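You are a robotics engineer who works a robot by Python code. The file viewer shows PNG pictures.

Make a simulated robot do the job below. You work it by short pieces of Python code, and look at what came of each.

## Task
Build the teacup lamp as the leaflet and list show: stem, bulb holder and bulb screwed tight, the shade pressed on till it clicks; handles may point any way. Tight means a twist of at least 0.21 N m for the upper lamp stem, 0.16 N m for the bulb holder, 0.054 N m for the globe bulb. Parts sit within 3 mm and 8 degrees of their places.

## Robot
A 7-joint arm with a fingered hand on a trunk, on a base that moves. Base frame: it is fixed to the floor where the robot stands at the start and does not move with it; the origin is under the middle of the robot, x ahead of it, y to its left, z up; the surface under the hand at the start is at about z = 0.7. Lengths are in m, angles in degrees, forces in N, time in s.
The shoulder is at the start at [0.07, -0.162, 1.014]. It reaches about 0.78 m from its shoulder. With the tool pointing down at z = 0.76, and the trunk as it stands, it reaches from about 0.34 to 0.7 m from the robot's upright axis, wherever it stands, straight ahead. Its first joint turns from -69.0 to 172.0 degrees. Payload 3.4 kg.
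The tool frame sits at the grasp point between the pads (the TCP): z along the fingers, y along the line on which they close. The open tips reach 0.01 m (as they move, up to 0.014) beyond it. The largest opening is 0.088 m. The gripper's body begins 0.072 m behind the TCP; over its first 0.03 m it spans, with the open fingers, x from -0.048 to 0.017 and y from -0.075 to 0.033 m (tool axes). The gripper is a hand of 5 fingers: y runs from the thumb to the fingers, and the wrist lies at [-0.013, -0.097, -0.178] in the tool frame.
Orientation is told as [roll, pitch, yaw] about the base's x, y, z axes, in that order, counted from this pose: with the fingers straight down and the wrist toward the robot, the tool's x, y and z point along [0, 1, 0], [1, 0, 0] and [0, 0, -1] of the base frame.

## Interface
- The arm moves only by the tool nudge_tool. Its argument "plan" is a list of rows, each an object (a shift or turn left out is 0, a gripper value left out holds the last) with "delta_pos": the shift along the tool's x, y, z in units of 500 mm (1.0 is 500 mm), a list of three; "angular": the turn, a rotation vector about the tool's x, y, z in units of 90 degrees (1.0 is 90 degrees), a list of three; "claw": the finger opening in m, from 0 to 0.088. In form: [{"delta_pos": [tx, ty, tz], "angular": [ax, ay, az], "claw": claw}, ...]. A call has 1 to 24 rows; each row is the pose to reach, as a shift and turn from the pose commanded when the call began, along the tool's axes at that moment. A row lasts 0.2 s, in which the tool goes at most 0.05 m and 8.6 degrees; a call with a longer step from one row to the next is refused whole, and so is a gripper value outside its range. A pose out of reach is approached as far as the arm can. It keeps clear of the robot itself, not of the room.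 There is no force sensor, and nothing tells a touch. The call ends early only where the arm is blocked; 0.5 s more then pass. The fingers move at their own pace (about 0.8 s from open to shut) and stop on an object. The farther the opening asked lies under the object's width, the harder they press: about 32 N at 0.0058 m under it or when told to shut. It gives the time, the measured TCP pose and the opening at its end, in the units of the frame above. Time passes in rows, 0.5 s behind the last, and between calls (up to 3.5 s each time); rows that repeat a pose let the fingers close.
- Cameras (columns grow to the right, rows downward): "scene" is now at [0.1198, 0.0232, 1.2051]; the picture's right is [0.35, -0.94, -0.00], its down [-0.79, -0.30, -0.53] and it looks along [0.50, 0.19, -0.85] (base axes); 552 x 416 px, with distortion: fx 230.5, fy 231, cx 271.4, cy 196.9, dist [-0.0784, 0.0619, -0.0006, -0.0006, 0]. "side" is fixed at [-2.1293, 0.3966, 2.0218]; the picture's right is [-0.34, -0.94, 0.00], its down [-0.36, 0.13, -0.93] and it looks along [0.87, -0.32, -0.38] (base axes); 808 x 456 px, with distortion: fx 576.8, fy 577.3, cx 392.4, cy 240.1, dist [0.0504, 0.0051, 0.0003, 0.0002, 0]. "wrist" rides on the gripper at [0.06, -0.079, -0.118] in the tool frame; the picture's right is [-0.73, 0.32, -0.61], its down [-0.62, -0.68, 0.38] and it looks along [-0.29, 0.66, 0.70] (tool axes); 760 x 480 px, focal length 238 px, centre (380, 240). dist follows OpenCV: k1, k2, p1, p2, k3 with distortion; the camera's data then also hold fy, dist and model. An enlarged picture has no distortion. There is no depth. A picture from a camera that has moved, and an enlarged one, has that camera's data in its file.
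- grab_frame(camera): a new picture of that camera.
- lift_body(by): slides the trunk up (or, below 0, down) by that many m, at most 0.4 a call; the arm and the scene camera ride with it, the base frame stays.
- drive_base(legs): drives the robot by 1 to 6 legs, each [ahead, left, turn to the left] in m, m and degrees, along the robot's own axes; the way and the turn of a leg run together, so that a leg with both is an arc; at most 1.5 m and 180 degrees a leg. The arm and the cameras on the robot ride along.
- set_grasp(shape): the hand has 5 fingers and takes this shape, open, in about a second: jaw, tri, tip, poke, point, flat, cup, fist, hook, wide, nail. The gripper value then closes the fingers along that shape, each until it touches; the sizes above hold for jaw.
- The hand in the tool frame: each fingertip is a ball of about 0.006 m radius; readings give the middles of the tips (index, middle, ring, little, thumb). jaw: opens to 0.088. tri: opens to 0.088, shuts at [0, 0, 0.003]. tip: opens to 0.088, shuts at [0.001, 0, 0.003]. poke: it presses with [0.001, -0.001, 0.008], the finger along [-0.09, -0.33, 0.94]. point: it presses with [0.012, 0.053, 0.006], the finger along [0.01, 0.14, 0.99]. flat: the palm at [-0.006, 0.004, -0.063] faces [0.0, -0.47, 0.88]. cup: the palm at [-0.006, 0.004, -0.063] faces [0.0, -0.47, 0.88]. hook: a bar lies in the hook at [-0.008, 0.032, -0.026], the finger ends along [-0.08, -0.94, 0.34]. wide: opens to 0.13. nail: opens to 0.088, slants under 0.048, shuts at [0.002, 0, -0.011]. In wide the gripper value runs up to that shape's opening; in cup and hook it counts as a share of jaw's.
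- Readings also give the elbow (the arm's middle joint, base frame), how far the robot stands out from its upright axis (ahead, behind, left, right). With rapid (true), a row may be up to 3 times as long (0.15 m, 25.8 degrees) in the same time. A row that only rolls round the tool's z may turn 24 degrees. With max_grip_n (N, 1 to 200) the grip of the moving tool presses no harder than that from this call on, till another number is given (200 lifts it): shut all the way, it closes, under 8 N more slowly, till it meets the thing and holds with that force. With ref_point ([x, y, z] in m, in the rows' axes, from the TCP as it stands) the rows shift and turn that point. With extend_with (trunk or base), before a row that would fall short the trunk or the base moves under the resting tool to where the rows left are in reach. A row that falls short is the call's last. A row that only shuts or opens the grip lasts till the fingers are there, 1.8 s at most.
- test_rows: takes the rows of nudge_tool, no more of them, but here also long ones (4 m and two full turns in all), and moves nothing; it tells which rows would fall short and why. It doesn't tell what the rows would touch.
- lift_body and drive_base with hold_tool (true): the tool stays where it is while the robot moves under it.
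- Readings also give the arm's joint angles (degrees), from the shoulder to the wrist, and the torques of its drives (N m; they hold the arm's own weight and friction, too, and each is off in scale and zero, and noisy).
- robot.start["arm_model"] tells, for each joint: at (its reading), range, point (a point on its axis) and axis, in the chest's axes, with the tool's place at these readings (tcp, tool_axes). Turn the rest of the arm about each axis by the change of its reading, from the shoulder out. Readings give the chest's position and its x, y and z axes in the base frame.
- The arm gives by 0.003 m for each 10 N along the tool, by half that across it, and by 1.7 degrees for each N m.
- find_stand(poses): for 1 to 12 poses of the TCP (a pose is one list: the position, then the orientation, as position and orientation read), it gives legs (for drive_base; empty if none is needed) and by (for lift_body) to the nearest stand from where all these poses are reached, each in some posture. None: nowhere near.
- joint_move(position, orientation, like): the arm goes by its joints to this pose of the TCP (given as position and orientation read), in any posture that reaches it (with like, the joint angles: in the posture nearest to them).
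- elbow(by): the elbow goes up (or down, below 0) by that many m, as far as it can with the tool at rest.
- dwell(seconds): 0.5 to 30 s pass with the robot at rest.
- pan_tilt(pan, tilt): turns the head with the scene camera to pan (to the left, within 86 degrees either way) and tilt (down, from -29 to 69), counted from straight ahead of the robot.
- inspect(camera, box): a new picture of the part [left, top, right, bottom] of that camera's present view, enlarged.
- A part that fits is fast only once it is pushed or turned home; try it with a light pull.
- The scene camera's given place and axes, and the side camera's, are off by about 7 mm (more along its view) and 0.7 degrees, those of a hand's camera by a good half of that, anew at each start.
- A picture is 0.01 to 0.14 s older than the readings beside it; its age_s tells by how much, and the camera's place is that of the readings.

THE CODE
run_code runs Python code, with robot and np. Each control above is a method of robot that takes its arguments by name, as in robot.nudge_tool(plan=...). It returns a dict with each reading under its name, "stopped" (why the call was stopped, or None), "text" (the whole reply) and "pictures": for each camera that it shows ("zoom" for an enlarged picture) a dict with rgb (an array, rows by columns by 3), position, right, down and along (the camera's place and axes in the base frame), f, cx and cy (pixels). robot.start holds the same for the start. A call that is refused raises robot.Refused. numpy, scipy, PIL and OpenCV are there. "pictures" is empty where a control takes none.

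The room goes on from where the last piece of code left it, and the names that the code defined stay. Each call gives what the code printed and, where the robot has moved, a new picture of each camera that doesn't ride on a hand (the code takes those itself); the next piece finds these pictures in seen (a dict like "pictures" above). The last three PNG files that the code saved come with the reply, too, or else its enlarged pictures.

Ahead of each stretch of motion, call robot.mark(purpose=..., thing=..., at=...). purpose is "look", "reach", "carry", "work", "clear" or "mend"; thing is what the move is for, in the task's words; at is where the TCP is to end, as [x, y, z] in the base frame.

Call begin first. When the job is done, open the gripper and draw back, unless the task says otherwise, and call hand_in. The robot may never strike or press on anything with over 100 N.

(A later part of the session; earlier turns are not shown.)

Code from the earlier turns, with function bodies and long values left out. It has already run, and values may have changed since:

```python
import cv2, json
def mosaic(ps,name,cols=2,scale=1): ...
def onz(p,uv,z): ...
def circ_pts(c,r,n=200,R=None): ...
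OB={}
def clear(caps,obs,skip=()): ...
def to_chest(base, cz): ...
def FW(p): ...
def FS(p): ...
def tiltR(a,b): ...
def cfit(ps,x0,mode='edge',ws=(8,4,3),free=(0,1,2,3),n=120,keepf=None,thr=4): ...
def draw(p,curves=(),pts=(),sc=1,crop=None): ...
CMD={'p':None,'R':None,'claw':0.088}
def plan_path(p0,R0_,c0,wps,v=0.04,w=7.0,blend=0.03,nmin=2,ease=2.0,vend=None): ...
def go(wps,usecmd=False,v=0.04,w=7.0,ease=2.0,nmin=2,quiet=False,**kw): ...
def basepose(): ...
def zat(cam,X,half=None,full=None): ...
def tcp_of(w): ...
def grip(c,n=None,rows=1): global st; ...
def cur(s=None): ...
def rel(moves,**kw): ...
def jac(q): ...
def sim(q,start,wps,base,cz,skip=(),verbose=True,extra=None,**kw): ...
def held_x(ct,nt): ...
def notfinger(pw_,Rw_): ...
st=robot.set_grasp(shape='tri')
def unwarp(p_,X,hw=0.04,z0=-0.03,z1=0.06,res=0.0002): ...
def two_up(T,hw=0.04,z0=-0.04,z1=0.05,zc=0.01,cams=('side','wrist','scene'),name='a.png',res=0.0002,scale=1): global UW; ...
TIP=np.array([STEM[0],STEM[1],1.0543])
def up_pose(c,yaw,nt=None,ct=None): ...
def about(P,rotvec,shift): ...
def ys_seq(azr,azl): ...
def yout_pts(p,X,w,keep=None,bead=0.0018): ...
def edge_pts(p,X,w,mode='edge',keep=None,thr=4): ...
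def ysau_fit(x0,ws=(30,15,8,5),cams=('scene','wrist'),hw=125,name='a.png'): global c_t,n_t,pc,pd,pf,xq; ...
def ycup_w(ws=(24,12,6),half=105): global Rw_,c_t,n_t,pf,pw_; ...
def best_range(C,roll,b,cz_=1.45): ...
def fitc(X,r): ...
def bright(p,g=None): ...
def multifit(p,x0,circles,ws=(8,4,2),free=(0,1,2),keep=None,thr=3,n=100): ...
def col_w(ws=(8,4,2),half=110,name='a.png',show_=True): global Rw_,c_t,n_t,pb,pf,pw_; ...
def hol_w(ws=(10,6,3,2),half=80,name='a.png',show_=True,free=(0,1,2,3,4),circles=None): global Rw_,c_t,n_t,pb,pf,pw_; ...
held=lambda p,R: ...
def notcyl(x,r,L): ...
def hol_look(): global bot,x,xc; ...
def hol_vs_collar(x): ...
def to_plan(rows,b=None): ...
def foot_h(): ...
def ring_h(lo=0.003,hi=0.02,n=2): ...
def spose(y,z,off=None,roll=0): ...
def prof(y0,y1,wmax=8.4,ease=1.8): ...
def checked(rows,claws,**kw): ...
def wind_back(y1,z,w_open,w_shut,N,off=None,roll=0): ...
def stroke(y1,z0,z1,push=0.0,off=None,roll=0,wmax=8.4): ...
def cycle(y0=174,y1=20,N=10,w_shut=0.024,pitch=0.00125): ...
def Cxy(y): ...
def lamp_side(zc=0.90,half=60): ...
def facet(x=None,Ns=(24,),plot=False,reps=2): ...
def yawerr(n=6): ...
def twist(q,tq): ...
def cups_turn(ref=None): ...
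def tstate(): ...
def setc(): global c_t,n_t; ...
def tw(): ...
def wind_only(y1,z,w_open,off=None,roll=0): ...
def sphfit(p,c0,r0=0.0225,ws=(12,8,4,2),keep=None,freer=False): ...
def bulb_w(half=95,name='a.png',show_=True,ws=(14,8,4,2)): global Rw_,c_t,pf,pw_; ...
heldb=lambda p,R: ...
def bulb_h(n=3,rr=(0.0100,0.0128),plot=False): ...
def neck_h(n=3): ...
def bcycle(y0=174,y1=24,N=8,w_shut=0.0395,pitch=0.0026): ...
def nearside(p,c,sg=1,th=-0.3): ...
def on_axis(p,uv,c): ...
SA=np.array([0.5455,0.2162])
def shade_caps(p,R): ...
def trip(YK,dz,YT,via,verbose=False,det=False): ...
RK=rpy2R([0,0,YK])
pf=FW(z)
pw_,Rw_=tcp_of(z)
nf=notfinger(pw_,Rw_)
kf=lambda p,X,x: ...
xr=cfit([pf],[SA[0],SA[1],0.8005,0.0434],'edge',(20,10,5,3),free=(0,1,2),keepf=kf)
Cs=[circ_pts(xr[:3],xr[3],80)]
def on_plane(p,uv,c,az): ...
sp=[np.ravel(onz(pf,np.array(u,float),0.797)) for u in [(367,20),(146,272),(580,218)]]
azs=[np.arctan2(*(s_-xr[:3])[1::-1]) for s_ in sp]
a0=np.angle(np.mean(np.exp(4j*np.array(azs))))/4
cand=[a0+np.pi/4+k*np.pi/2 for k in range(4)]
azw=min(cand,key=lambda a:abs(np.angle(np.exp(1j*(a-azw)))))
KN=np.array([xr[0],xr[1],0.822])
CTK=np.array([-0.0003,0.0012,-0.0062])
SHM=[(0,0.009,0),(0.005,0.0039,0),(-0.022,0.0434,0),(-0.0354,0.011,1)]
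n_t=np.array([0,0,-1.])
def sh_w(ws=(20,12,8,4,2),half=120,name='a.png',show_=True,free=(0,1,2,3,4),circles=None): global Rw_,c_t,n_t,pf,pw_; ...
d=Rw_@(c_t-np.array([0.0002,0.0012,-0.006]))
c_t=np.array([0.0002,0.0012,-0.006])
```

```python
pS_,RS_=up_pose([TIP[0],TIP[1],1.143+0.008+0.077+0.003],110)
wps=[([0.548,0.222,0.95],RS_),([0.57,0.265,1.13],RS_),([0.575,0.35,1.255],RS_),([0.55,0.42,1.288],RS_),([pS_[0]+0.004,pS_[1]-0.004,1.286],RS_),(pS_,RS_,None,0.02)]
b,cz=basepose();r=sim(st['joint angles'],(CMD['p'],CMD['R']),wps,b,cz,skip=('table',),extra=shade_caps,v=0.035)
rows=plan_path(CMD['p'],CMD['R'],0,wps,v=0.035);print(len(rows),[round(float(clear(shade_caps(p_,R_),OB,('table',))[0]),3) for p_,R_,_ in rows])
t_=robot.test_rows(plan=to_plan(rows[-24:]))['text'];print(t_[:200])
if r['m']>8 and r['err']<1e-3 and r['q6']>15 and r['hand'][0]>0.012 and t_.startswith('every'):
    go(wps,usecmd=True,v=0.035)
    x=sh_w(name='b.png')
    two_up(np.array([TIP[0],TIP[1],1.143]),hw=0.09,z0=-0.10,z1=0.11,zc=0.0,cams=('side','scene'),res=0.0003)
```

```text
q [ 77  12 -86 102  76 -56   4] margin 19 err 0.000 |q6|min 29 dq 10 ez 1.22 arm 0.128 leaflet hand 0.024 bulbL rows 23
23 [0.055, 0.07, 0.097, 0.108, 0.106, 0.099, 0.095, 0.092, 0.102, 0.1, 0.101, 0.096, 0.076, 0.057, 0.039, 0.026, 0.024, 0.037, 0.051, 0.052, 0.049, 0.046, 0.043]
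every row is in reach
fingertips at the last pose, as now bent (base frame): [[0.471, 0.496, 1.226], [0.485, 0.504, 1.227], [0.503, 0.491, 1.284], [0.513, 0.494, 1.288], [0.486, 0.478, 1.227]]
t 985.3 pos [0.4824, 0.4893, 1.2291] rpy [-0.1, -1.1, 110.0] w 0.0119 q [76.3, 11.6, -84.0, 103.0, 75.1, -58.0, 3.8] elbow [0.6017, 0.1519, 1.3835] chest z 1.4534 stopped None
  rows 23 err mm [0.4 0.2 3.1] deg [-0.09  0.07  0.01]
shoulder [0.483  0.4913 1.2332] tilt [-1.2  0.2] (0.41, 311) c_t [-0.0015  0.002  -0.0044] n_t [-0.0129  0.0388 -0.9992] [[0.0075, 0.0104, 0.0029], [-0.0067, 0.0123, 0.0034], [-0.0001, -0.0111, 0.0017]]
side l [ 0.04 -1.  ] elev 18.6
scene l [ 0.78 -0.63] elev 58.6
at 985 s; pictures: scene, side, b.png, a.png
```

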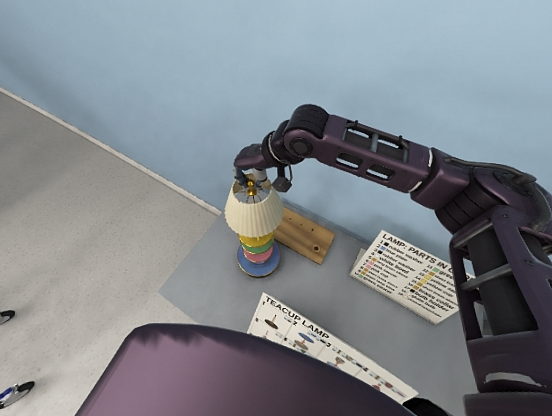

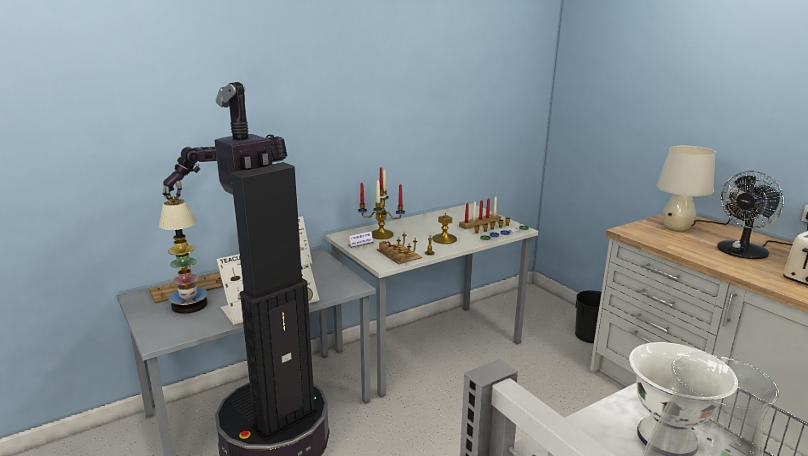

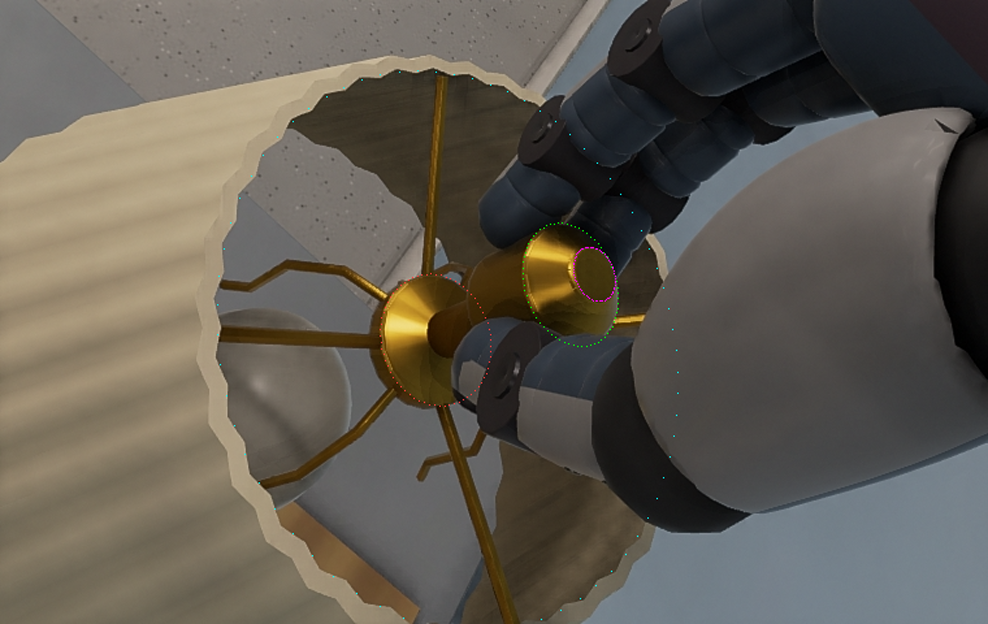

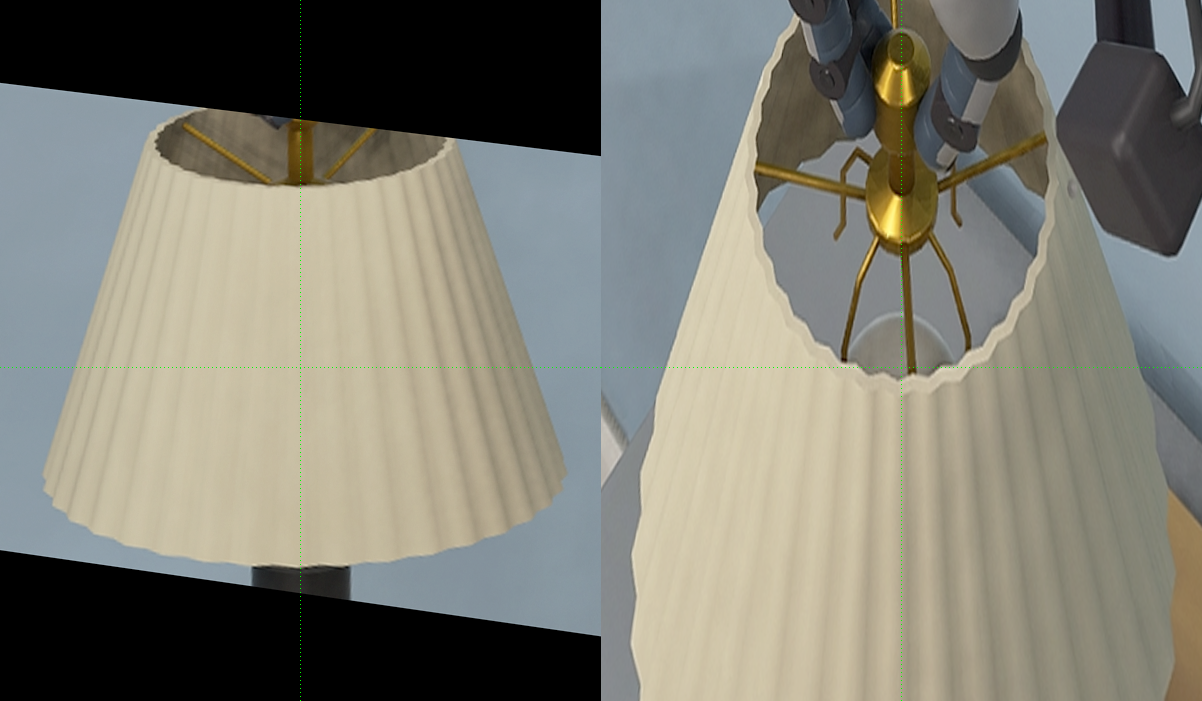

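```python
def sh_side(zs=None,name=None):
    """shade pose from the side camera: shoulder height, y offsets of both rings"""
    zs=zs or held_x(c_t,n_t)[2];T=np.array([TIP[0],TIP[1],zs]);p_=FS(zat('side',T-[0,0,0.065],half=36))
    l=np.cross(T-p_['position'],[0,0,1]);l/=np.linalg.norm(l);out=[];Cs=[]
    for dz_,r_,side in ((-0.1225,0.078,1),(-0.022,0.0434,-1),(-0.022,0.0434,1)):
        c=T+[0,0,dz_];y=cfit([p_],list(c)+[r_],'edge',(12,6,3),free=(1,2) if side==1 and r_>0.05 else (2,),keepf=nearside(p_,c,side,0.0 if r_>0.05 else 0.35));out.append((round(y[2]-dz_,4),round(y[1]-TIP[1],4),cfit.err[1]));Cs.append(circ_pts(y[:3],r_,60))
    if name: mosaic([draw(p_,Cs)],name,cols=1,scale=1.3)
    return out
print(sh_side())
p1,R1=about(x[:3]-[0,0,0.06],[0.7,0,0],[-0.0007,0.0004,-0.036])
go([(p1,R1)],usecmd=True,v=0.008)
x=sh_w(name='b.png');print(sh_side(name='a.png'),st['joint torques'])
```

```text
[(np.float64(1.2336), np.float64(-0.0001), 60), (np.float64(1.2329), np.float64(0.0), 39), (np.float64(1.233), np.float64(0.0), 46)]
t 987.3 pos [0.4821, 0.489, 1.193] rpy [-0.1, -1.8, 109.9] w 0.0134 q [72.5, 12.1, -87.1, 101.9, 71.2, -53.8, 2.5] elbow [0.5968, 0.1443, 1.3637] chest z 1.4554 stopped None
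  rows 7 err mm [0.6 0.  3.3] deg [-0.07  0.33 -0.03]
shoulder [0.4828 0.49   1.1972] tilt [0.6 1. ] (0.43, 297) c_t [-0.0018  0.0013 -0.0039] n_t [-0.0152  0.0194 -0.9997] [[0.0075, 0.0104, 0.0029], [-0.0081, 0.0127, 0.0031], [0.0005, -0.0131, 0.0025]]
[(np.float64(1.1983), np.float64(-0.0006), 58), (np.float64(1.1972), np.float64(0.0), 38), (np.float64(1.1978), np.float64(0.0), 46)] [14.54, -2.56, 5.26, 1.1, 0.03, 0.52, 0.21]
at 987 s; pictures: scene, side, b.png, a.png
```

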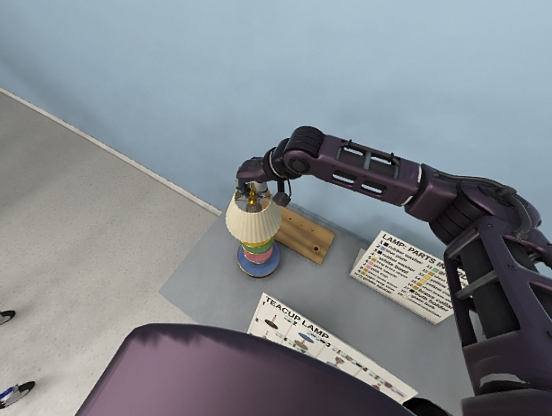

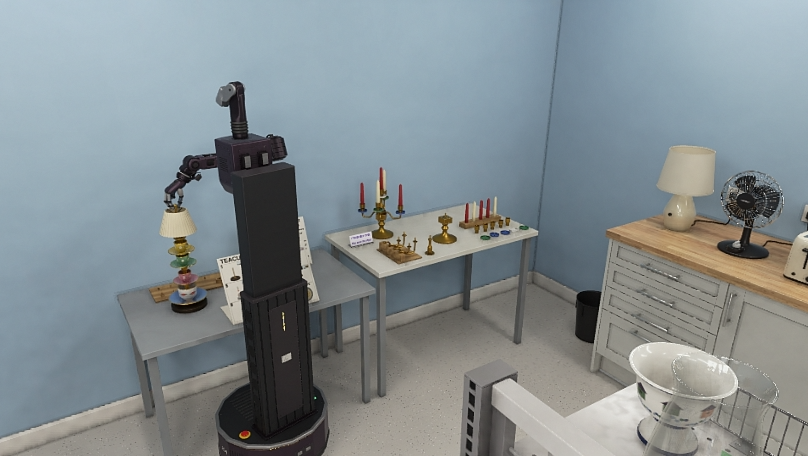

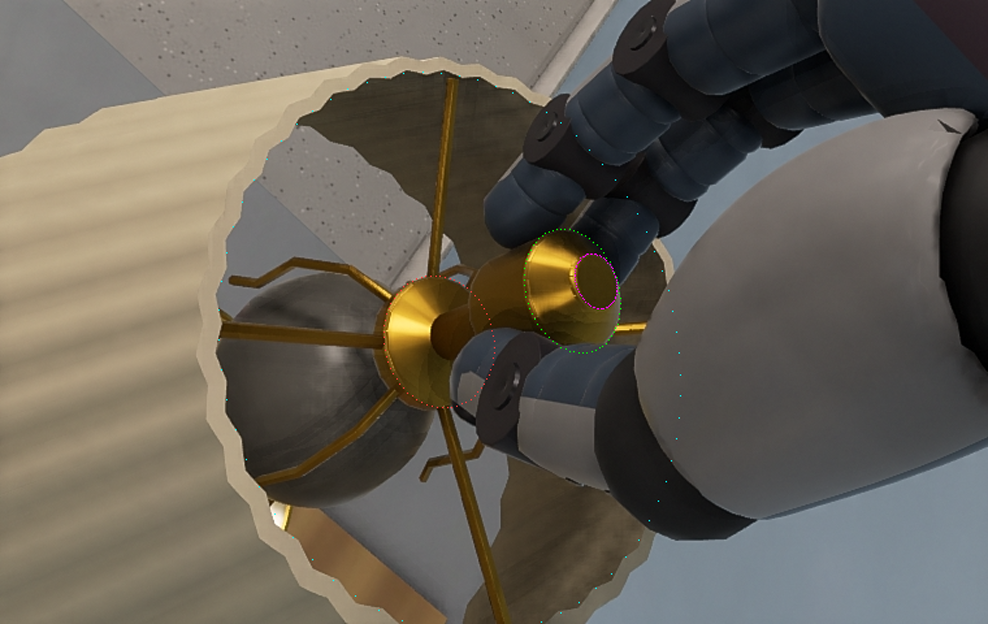

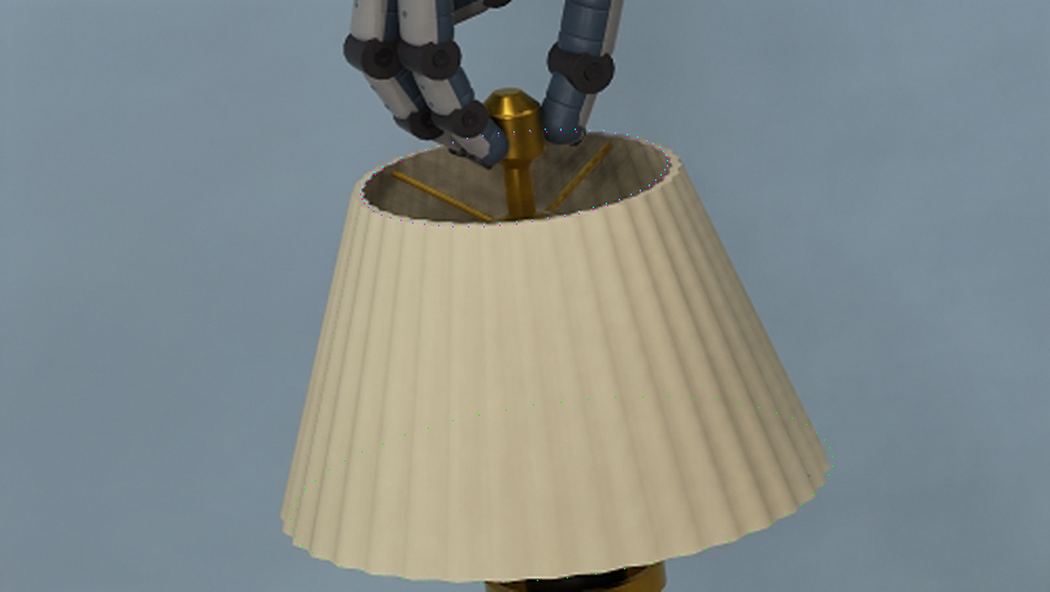

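```python
robot.mark(purpose='work',thing='pleated shade',at=[0.4825,0.4909,1.174])
rel([[0,0.0004,-0.013]],v=0.004)
x=sh_w(name='b.png');print(sh_side(name='a.png'),st['joint torques'])
```

```text
t 989.0 pos [0.4815, 0.4884, 1.1799] rpy [-0.1, -1.8, 109.9] w 0.012 q [71.1, 12.0, -87.8, 101.0, 70.1, -52.8, 1.8] elbow [0.5953, 0.1418, 1.3565] chest z 1.4554 stopped None
  rows 6 err mm [0.4 0.1 3.4] deg [-0.07  0.25 -0.03]
shoulder [0.4824 0.4913 1.1846] tilt [ 0.  -0.3] (0.41, 309) c_t [-0.0013  0.0012 -0.0039] n_t [-0.0007  0.0352 -0.9994] [[0.0075, 0.0104, 0.0029], [-0.0076, 0.0133, 0.0033], [-0.0001, -0.0119, 0.0016]]
[(np.float64(1.185), np.float64(-0.0002), 60), (np.float64(1.1845), np.float64(0.0), 38), (np.float64(1.1842), np.float64(0.0), 46)] [14.62, -2.32, 5.33, 1.18, 0.04, 0.51, 0.29]
at 989 s; pictures: scene, side, b.png, a.png
```

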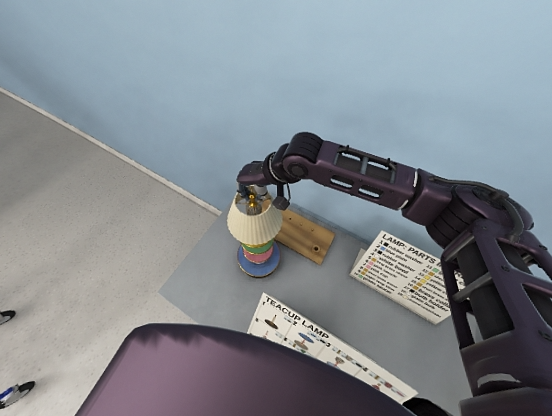

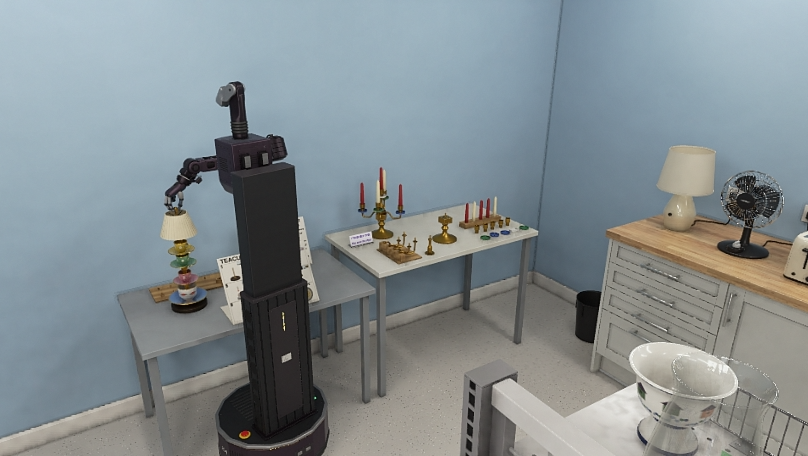

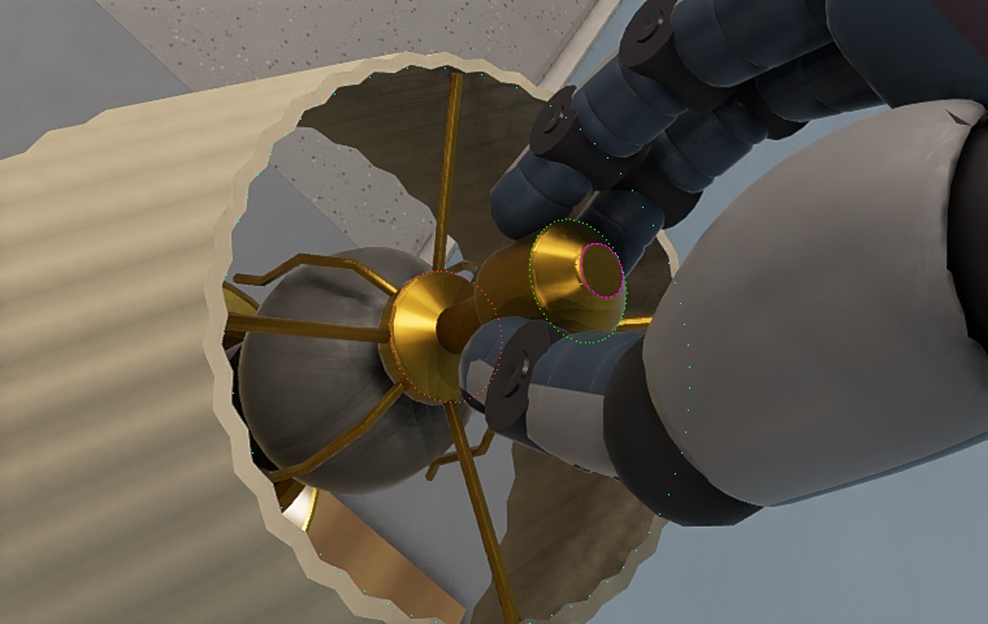

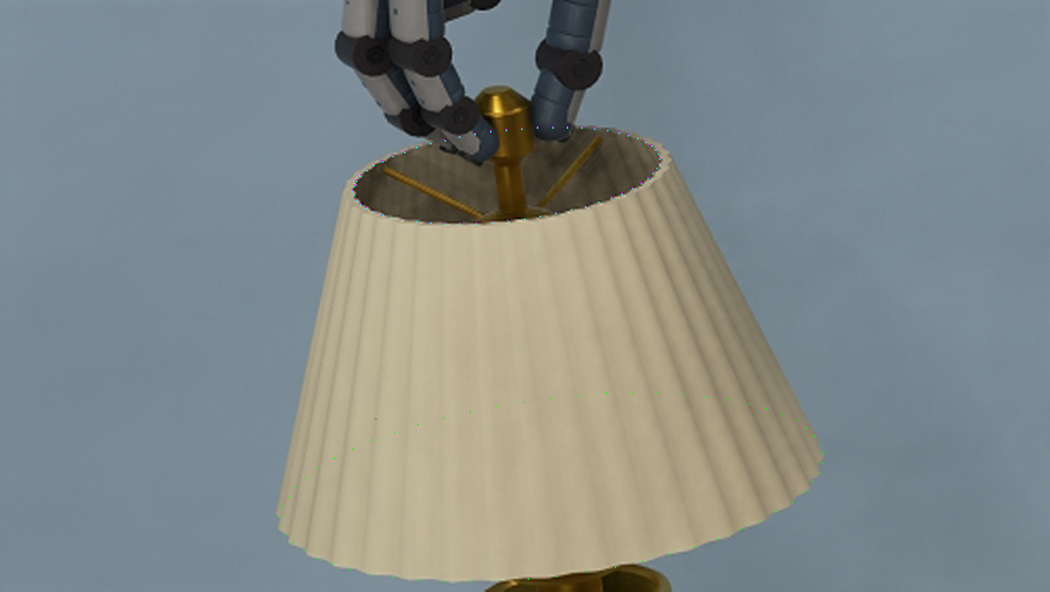

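```python
TQ0=np.array([14.58,-2.44,5.3,1.14,0.035,0.515,0.25])
def force(tq0=None):
    p,R,J,P=jac(np.radians(np.array(st['joint angles'])));c,Rc=to_chest(*basepose());d=np.array(st['joint torques'])-(TQ0 if tq0 is None else tq0)
    W=np.array([1,1,1,1.5,4,4,4.]);f=np.linalg.lstsq(J[:3].T*W[:,None],d*W,rcond=None)[0];return (Rc@f).round(1)
rel([[0,0,-0.007]],v=0.003)
x=sh_w(name='b.png');print(sh_side(name='a.png'),st['joint torques'],'hand pushes with',force())
```

```text
t 990.6 pos [0.4803, 0.4899, 1.1755] rpy [-0.3, -1.9, 110.1] w 0.0132 q [70.5, 11.9, -88.1, 100.5, 69.6, -52.3, 1.4] elbow [0.595, 0.1418, 1.3548] chest z 1.4568 stopped None
  rows 5 err mm [-0.4  1.1  6. ] deg [0.06 0.21 0.15]
shoulder [0.4824 0.4919 1.1817] tilt [-0.3  0.1] (0.44, 311) c_t [-0.0015  0.0012 -0.0054] n_t [-0.0084  0.0407 -0.9991] [[0.0075, 0.0104, 0.0029], [-0.008, 0.0135, 0.0032], [-0.0001, -0.0119, 0.0016]]
[(np.float64(1.1815), np.float64(-0.0001), 60), (np.float64(1.1809), np.float64(0.0), 38), (np.float64(1.1808), np.float64(0.0), 46)] [12.6, -2.14, 3.96, 0.27, -0.15, 0.16, 0.21] hand pushes with [ 0.1  1.7 -5.8]
at 991 s; pictures: scene, side, b.png, a.png
```

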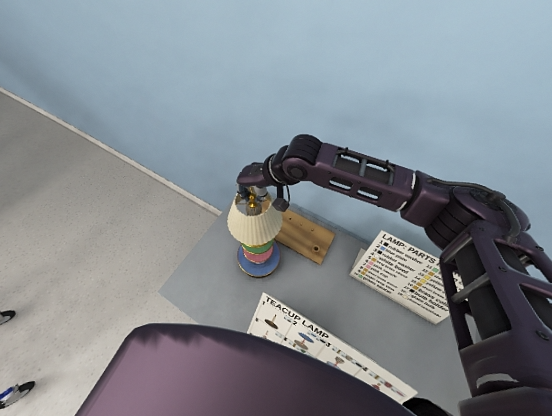

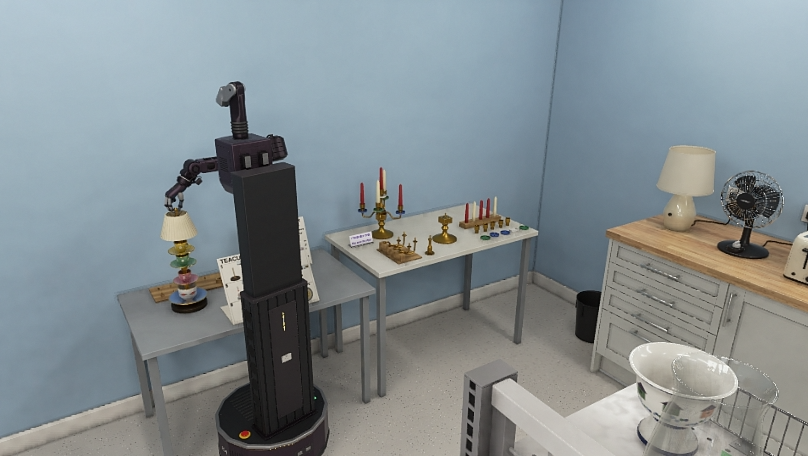

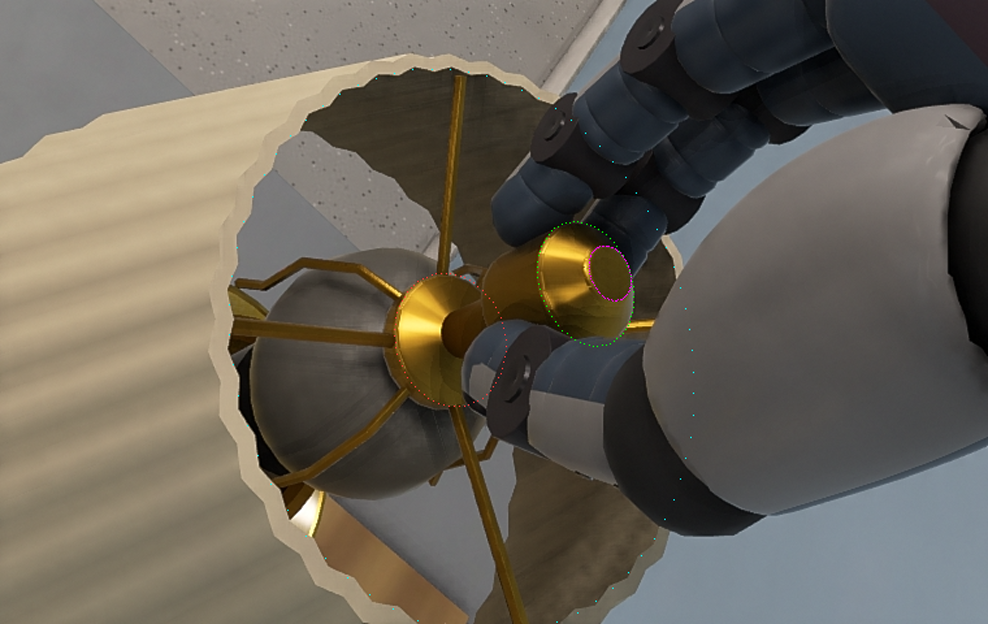

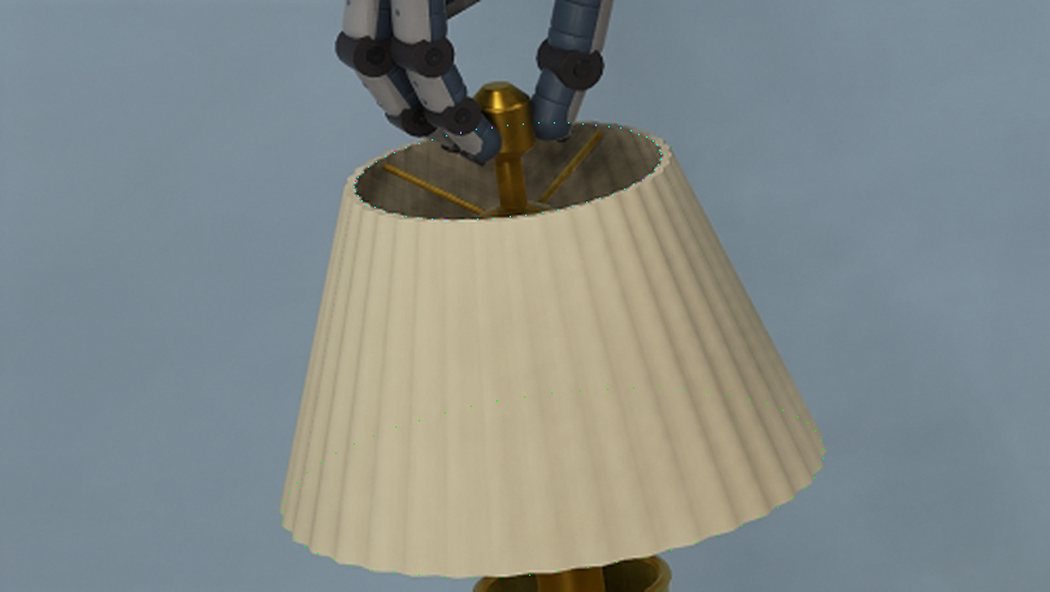

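```python
REFS=[]
def sh_shift(ref=None):
    T=np.array([TIP[0],TIP[1],1.06]);g=np.mean([unwarp(FS(zat('side',T+[0,0,0.02],half=30)),T,0.085,-0.034,0.02,0.0002)[0].astype('f4') for _ in range(2)],0).mean(2)
    if ref is None: return g
    m=np.ones(g.shape,'u1');m[:,int(0.05/0.0002):int(0.12/0.0002)]=0
    W=np.eye(2,3,dtype='f4');cv2.findTransformECC(ref,g,W,cv2.MOTION_EUCLIDEAN,(3,100,1e-6),m,5);c=np.array([425,100,1.]);d=(W@c-c[:2])*0.2
    return 'side %.2f up %.2f mm tilt %.2f'%(d[0],-d[1],np.degrees(W[1,0]))
S0=sh_shift()
go([(CMD['p']+[0.0003,-0.0005,-0.004],None,0.0105)],usecmd=True,v=0.002,max_grip_n=18)
x=sh_w(name='b.png');print(sh_side(name='a.png'),sh_shift(S0),'hand pushes with',force())
```

```text
t 992.2 pos [0.4801, 0.4881, 1.1713] rpy [-0.4, -2.3, 110.1] w 0.0117 q [70.0, 11.9, -88.3, 100.4, 69.2, -51.9, 1.3] elbow [0.5931, 0.143, 1.3507] chest z 1.4568 stopped None
  rows 5 err mm [-1.2 -0.3  5.7] deg [0.31 0.21 0.11]
shoulder [0.4821 0.491  1.1804] tilt [ 0.3 -0.4] (0.5, 262) c_t [-0.0024  0.0022 -0.0087] n_t [ 0.0026  0.034  -0.9994] [[0.0073, 0.0089, 0.0035], [-0.008, 0.0135, 0.0032], [-0.0004, -0.0111, 0.0023]]
[(np.float64(1.1814), np.float64(-0.0001), 60), (np.float64(1.1809), np.float64(0.0), 30), (np.float64(1.1808), np.float64(0.0), 46)] side -0.00 up -0.09 mm tilt -0.02 hand pushes with [-0.6  0.7 -8.2]
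at 992 s; pictures: scene, side, b.png, a.png
```

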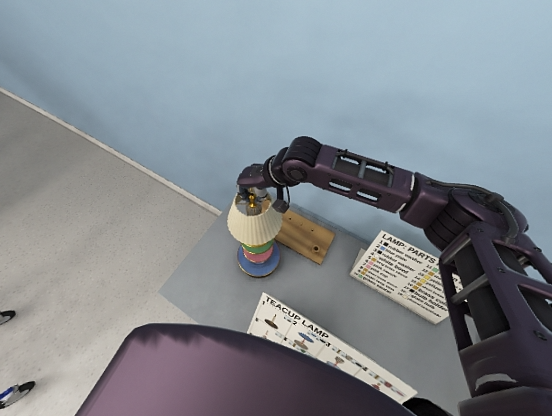

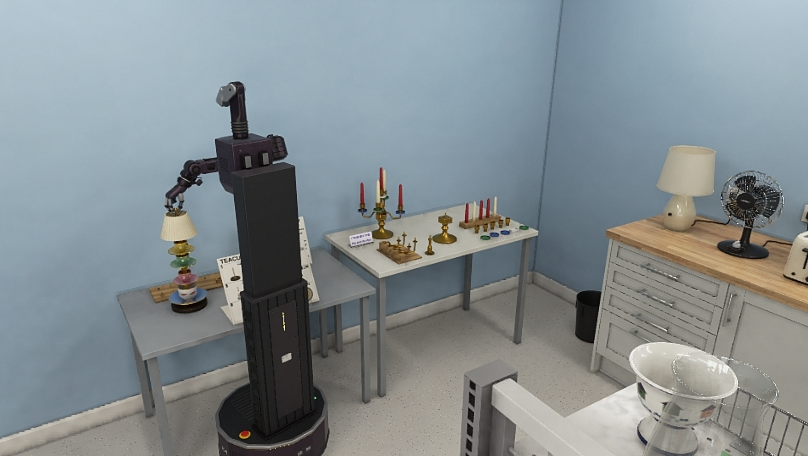

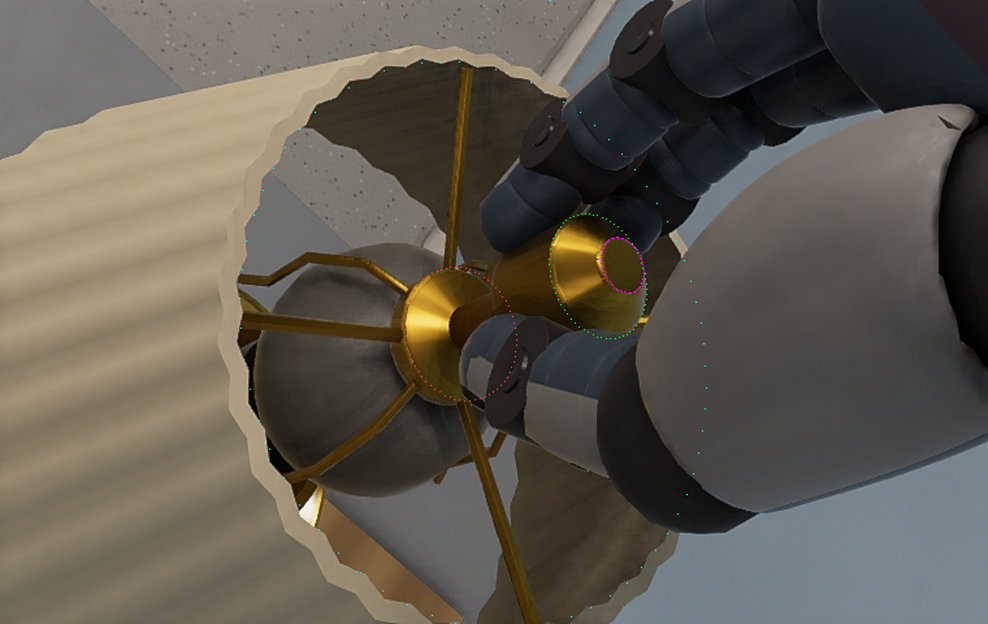

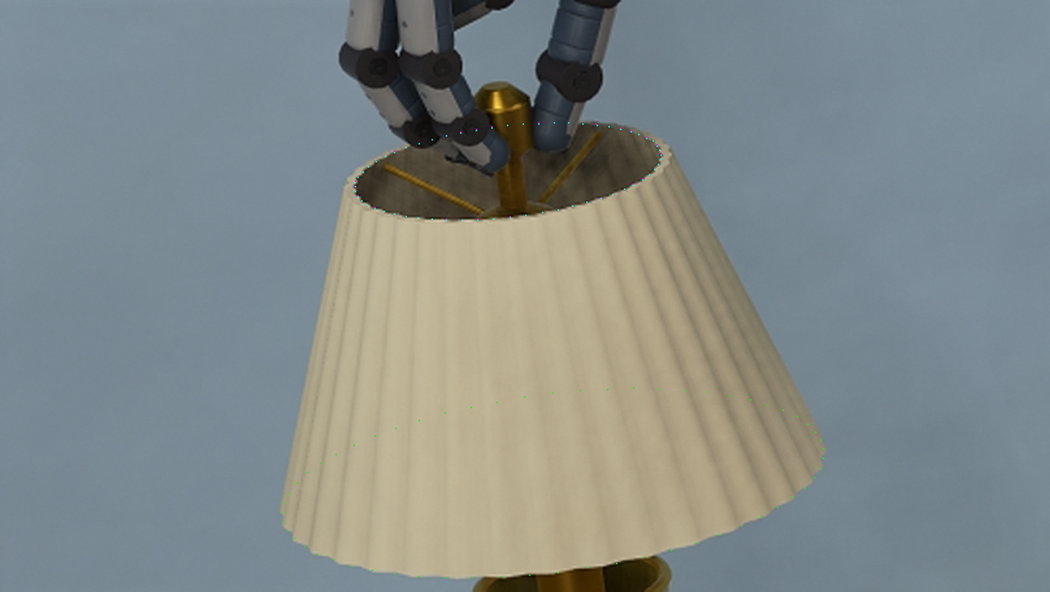

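```python
rel([[0.0003,0,0.0055]],v=0.002)
x=sh_w(name='b.png');print(sh_side(),sh_shift(S0),'hand pushes with',force(),st['joint torques'])
```

```text
t 993.7 pos [0.4817, 0.4888, 1.1747] rpy [-0.2, -1.9, 110.1] w 0.0117 q [70.3, 11.9, -88.2, 100.3, 69.6, -52.3, 1.2] elbow [0.5941, 0.1451, 1.352] chest z 1.4567 stopped None
  rows 5 err mm [-0.8  0.6  3.3] deg [-0.04  0.21  0.05]
shoulder [0.4813 0.4915 1.1822] tilt [ 0.5 -0.4] (0.44, 283) c_t [-0.0016  0.0019 -0.0077] n_t [ 0.0045  0.0276 -0.9996] [[0.0076, 0.0096, 0.0026], [-0.008, 0.0135, 0.0032], [-0.0006, -0.0122, 0.0018]]
[(np.float64(1.1817), np.float64(-0.0001), 50), (np.float64(1.1809), np.float64(0.0), 34), (np.float64(1.181), np.float64(0.0), 46)] side -0.00 up 0.07 mm tilt -0.06 hand pushes with [1.9 2.5 1.5] [15.68, -2.46, 6.7, 0.64, -0.47, 0.91, 0.2]
at 994 s; pictures: scene, side, b.png
```

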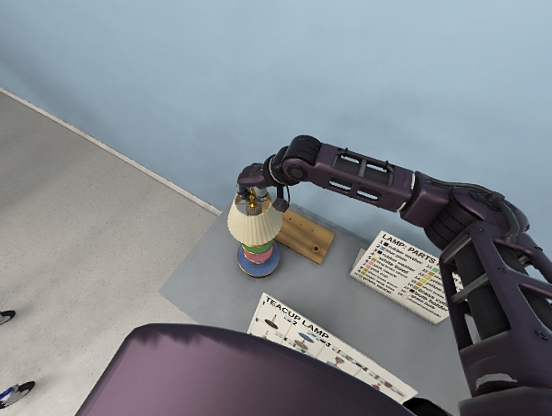

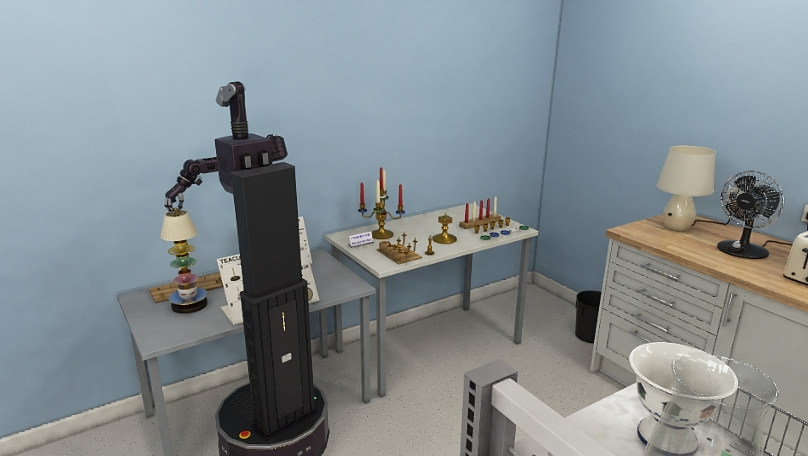

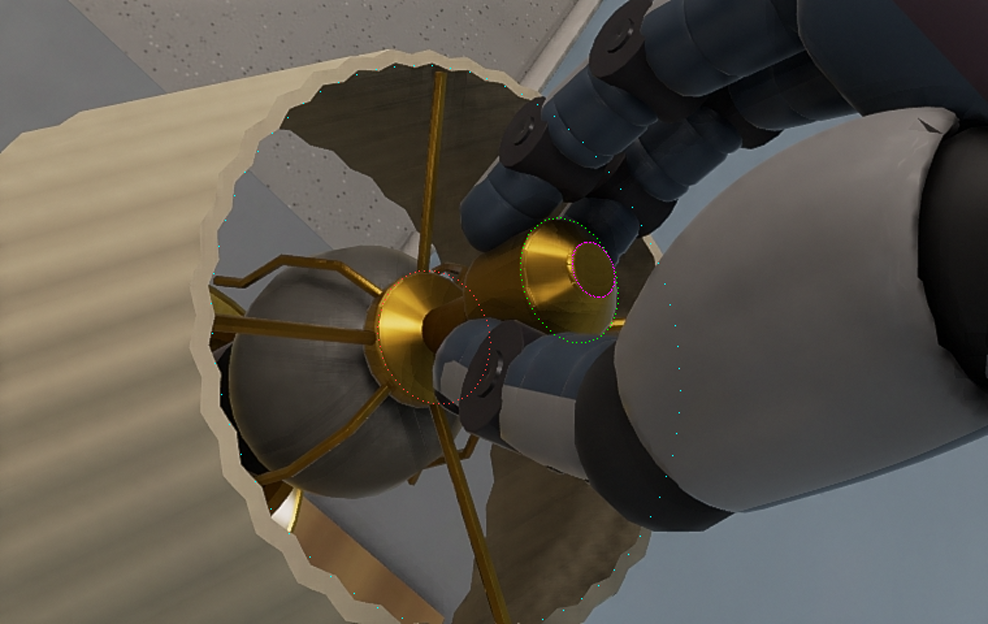

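```python
rel([[0,-0.0003,0.002]],v=0.002)
x=sh_w(name='b.png');print(sh_side(),sh_shift(S0),'hand pushes with',force(),st['joint torques'])
```

```text
t 995.1 pos [0.4822, 0.4891, 1.1756] rpy [-0.2, -1.9, 110.1] w 0.0127 q [70.5, 12.1, -88.0, 100.6, 69.8, -52.5, 1.3] elbow [0.5973, 0.1397, 1.3548] chest z 1.4557 stopped None
  rows 4 err mm [-0.   0.5  2.5] deg [-0.02  0.23  0.07]
shoulder [0.4816 0.4902 1.1816] tilt [-0.4  0.2] (0.38, 330) c_t [-0.0009  0.0018 -0.0054] n_t [-0.0107  0.0378 -0.9992] [[0.0064, 0.0109, 0.0037], [-0.0071, 0.0132, 0.0033], [-0.0006, -0.0122, 0.0018]]
[(np.float64(1.1817), np.float64(-0.0001), 60), (np.float64(1.181), np.float64(0.0), 37), (np.float64(1.181), np.float64(0.0), 46)] side 0.03 up 0.09 mm tilt 0.01 hand pushes with [2.3 1.4 2.7] [16.31, -1.79, 6.5, 0.71, -0.4, 0.93, 0.16]
at 995 s; pictures: scene, side, b.png
```

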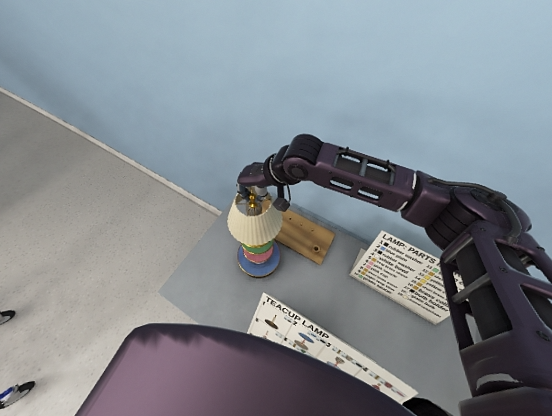

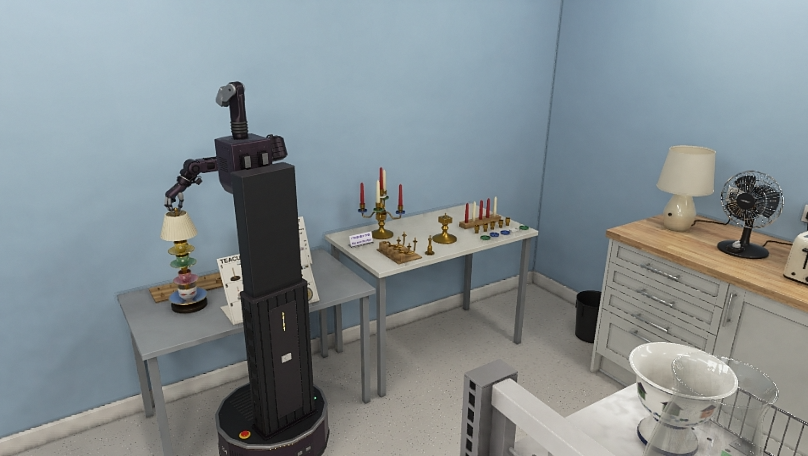

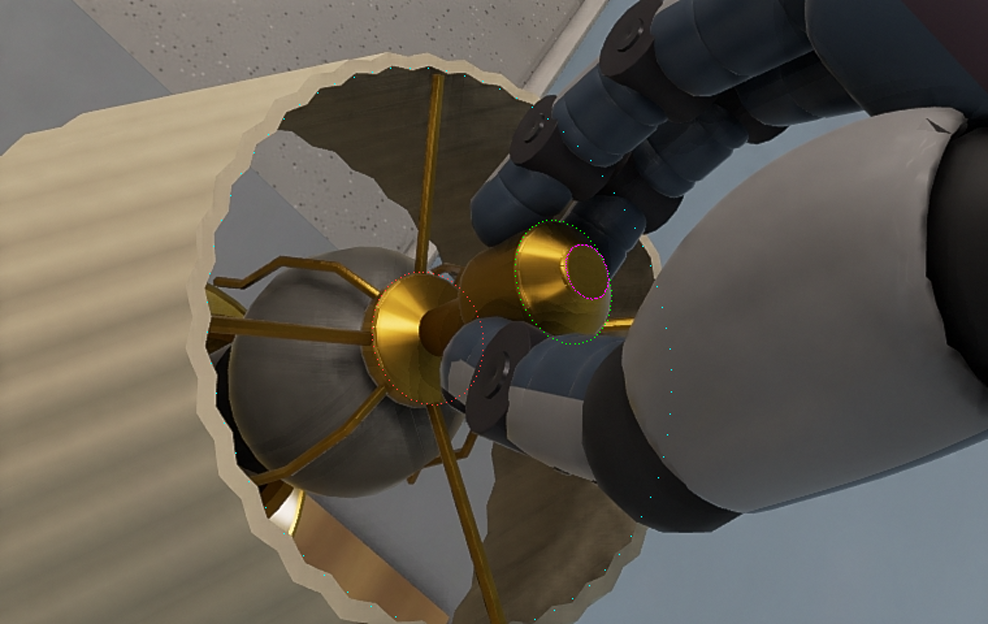

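```python
rel([[-0.0009,-0.0005,0.0018]],v=0.002)
x=sh_w(name='b.png');print(sh_side(),sh_shift(S0),'hand pushes with',force(),st['joint torques'])
```

```text
t 996.4 pos [0.4811, 0.4898, 1.1785] rpy [-0.2, -2.0, 110.0] w 0.013 q [70.8, 12.0, -87.8, 100.9, 69.8, -52.8, 1.7] elbow [0.5957, 0.1419, 1.356] chest z 1.4558 stopped None
  rows 4 err mm [0.2 1.7 3.3] deg [ 0.05  0.27 -0.03]
shoulder [0.4818 0.4912 1.1845] tilt [-0.5  0.3] (0.42, 312) c_t [-0.0015  0.002  -0.006 ] n_t [-0.0117  0.0401 -0.9991] [[0.0066, 0.0102, 0.0033], [-0.0073, 0.0135, 0.0023], [-0.0001, -0.0113, 0.0025]]
[(np.float64(1.1857), np.float64(-0.0001), 60), (np.float64(1.1848), np.float64(0.0), 39), (np.float64(1.1849), np.float64(0.0), 46)] side -1.29 up 4.10 mm tilt 0.60 hand pushes with [-0.3 -0.3  0.2] [14.38, -2.23, 5.28, 1.39, 0.09, 0.54, 0.2]
at 996 s; pictures: scene, side, b.png
```

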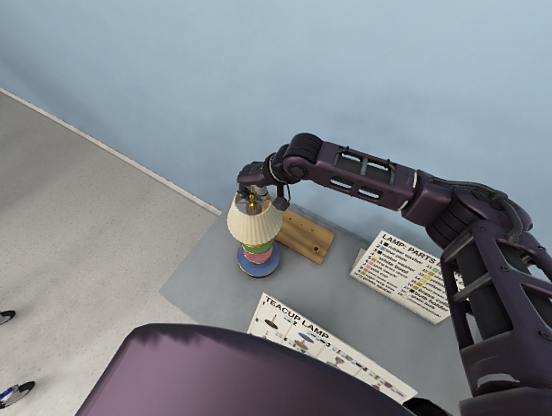

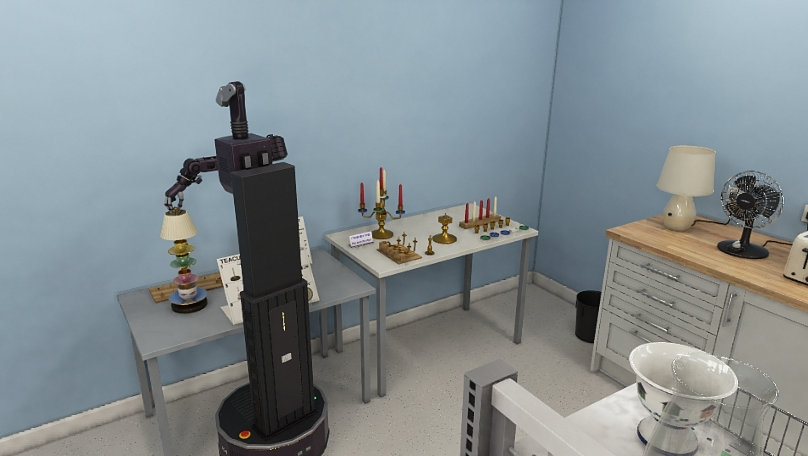

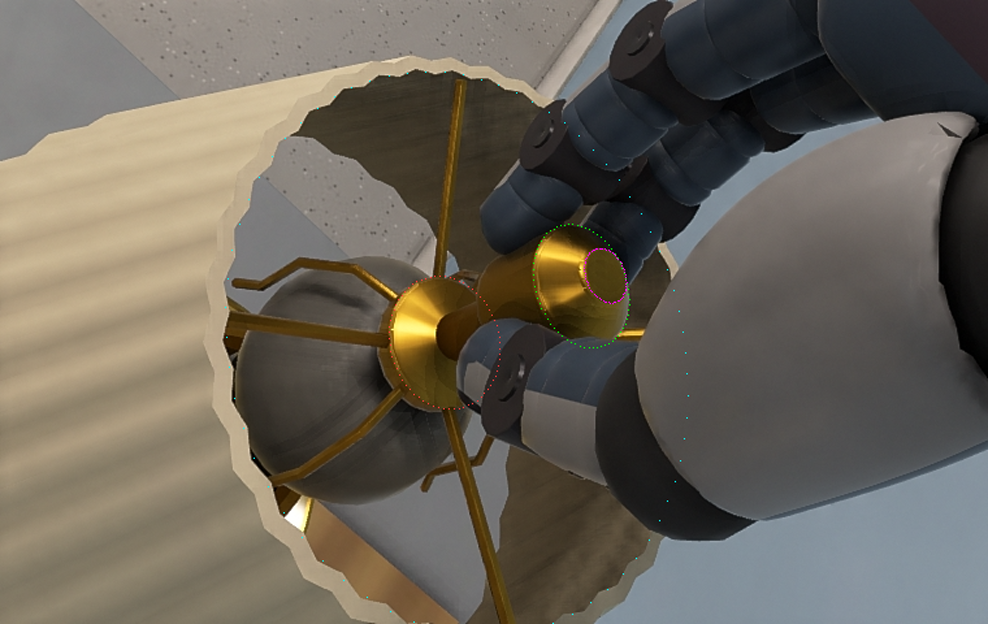

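```python
robot.mark(purpose='mend',thing='pleated shade',at=[0.4825,0.4909,1.217])
go([(CMD['p']+[0.0004,-0.0004,0.038],None,0.0115)],usecmd=True,v=0.012,max_grip_n=15)
x=sh_w(name='b.png');print(sh_side(),'hand pushes with',force())
two_up(np.array([TIP[0],TIP[1],1.143]),hw=0.09,z0=-0.10,z1=0.11,zc=0.0,cams=('side','scene'),res=0.0003)
```

```text
t 998.2 pos [0.4825, 0.487, 1.2164] rpy [-0.2, -1.9, 110.0] w 0.0129 q [74.4, 12.3, -84.9, 103.3, 73.1, -56.2, 3.4] elbow [0.6009, 0.1448, 1.3756] chest z 1.4558 stopped None
  rows 6 err mm [1.  0.  3.3] deg [ 0.01  0.27 -0.01]
shoulder [0.4831 0.4897 1.222 ] tilt [-0.3  1.1] (0.4, 311) c_t [-0.0016  0.0016 -0.0056] n_t [-0.0241  0.033  -0.9992] [[0.0066, 0.0102, 0.0033], [-0.007, 0.0137, 0.0036], [0.0004, -0.012, 0.0014]]
[(np.float64(1.223), np.float64(-0.0016), 60), (np.float64(1.2219), np.float64(0.0), 39), (np.float64(1.2224), np.float64(0.0), 46)] hand pushes with [ 0.1  1.  -0.8]
side l [ 0.04 -1.  ] elev 18.6
scene l [ 0.78 -0.62] elev 58.7
at 998 s; pictures: scene, side, b.png, a.png
```

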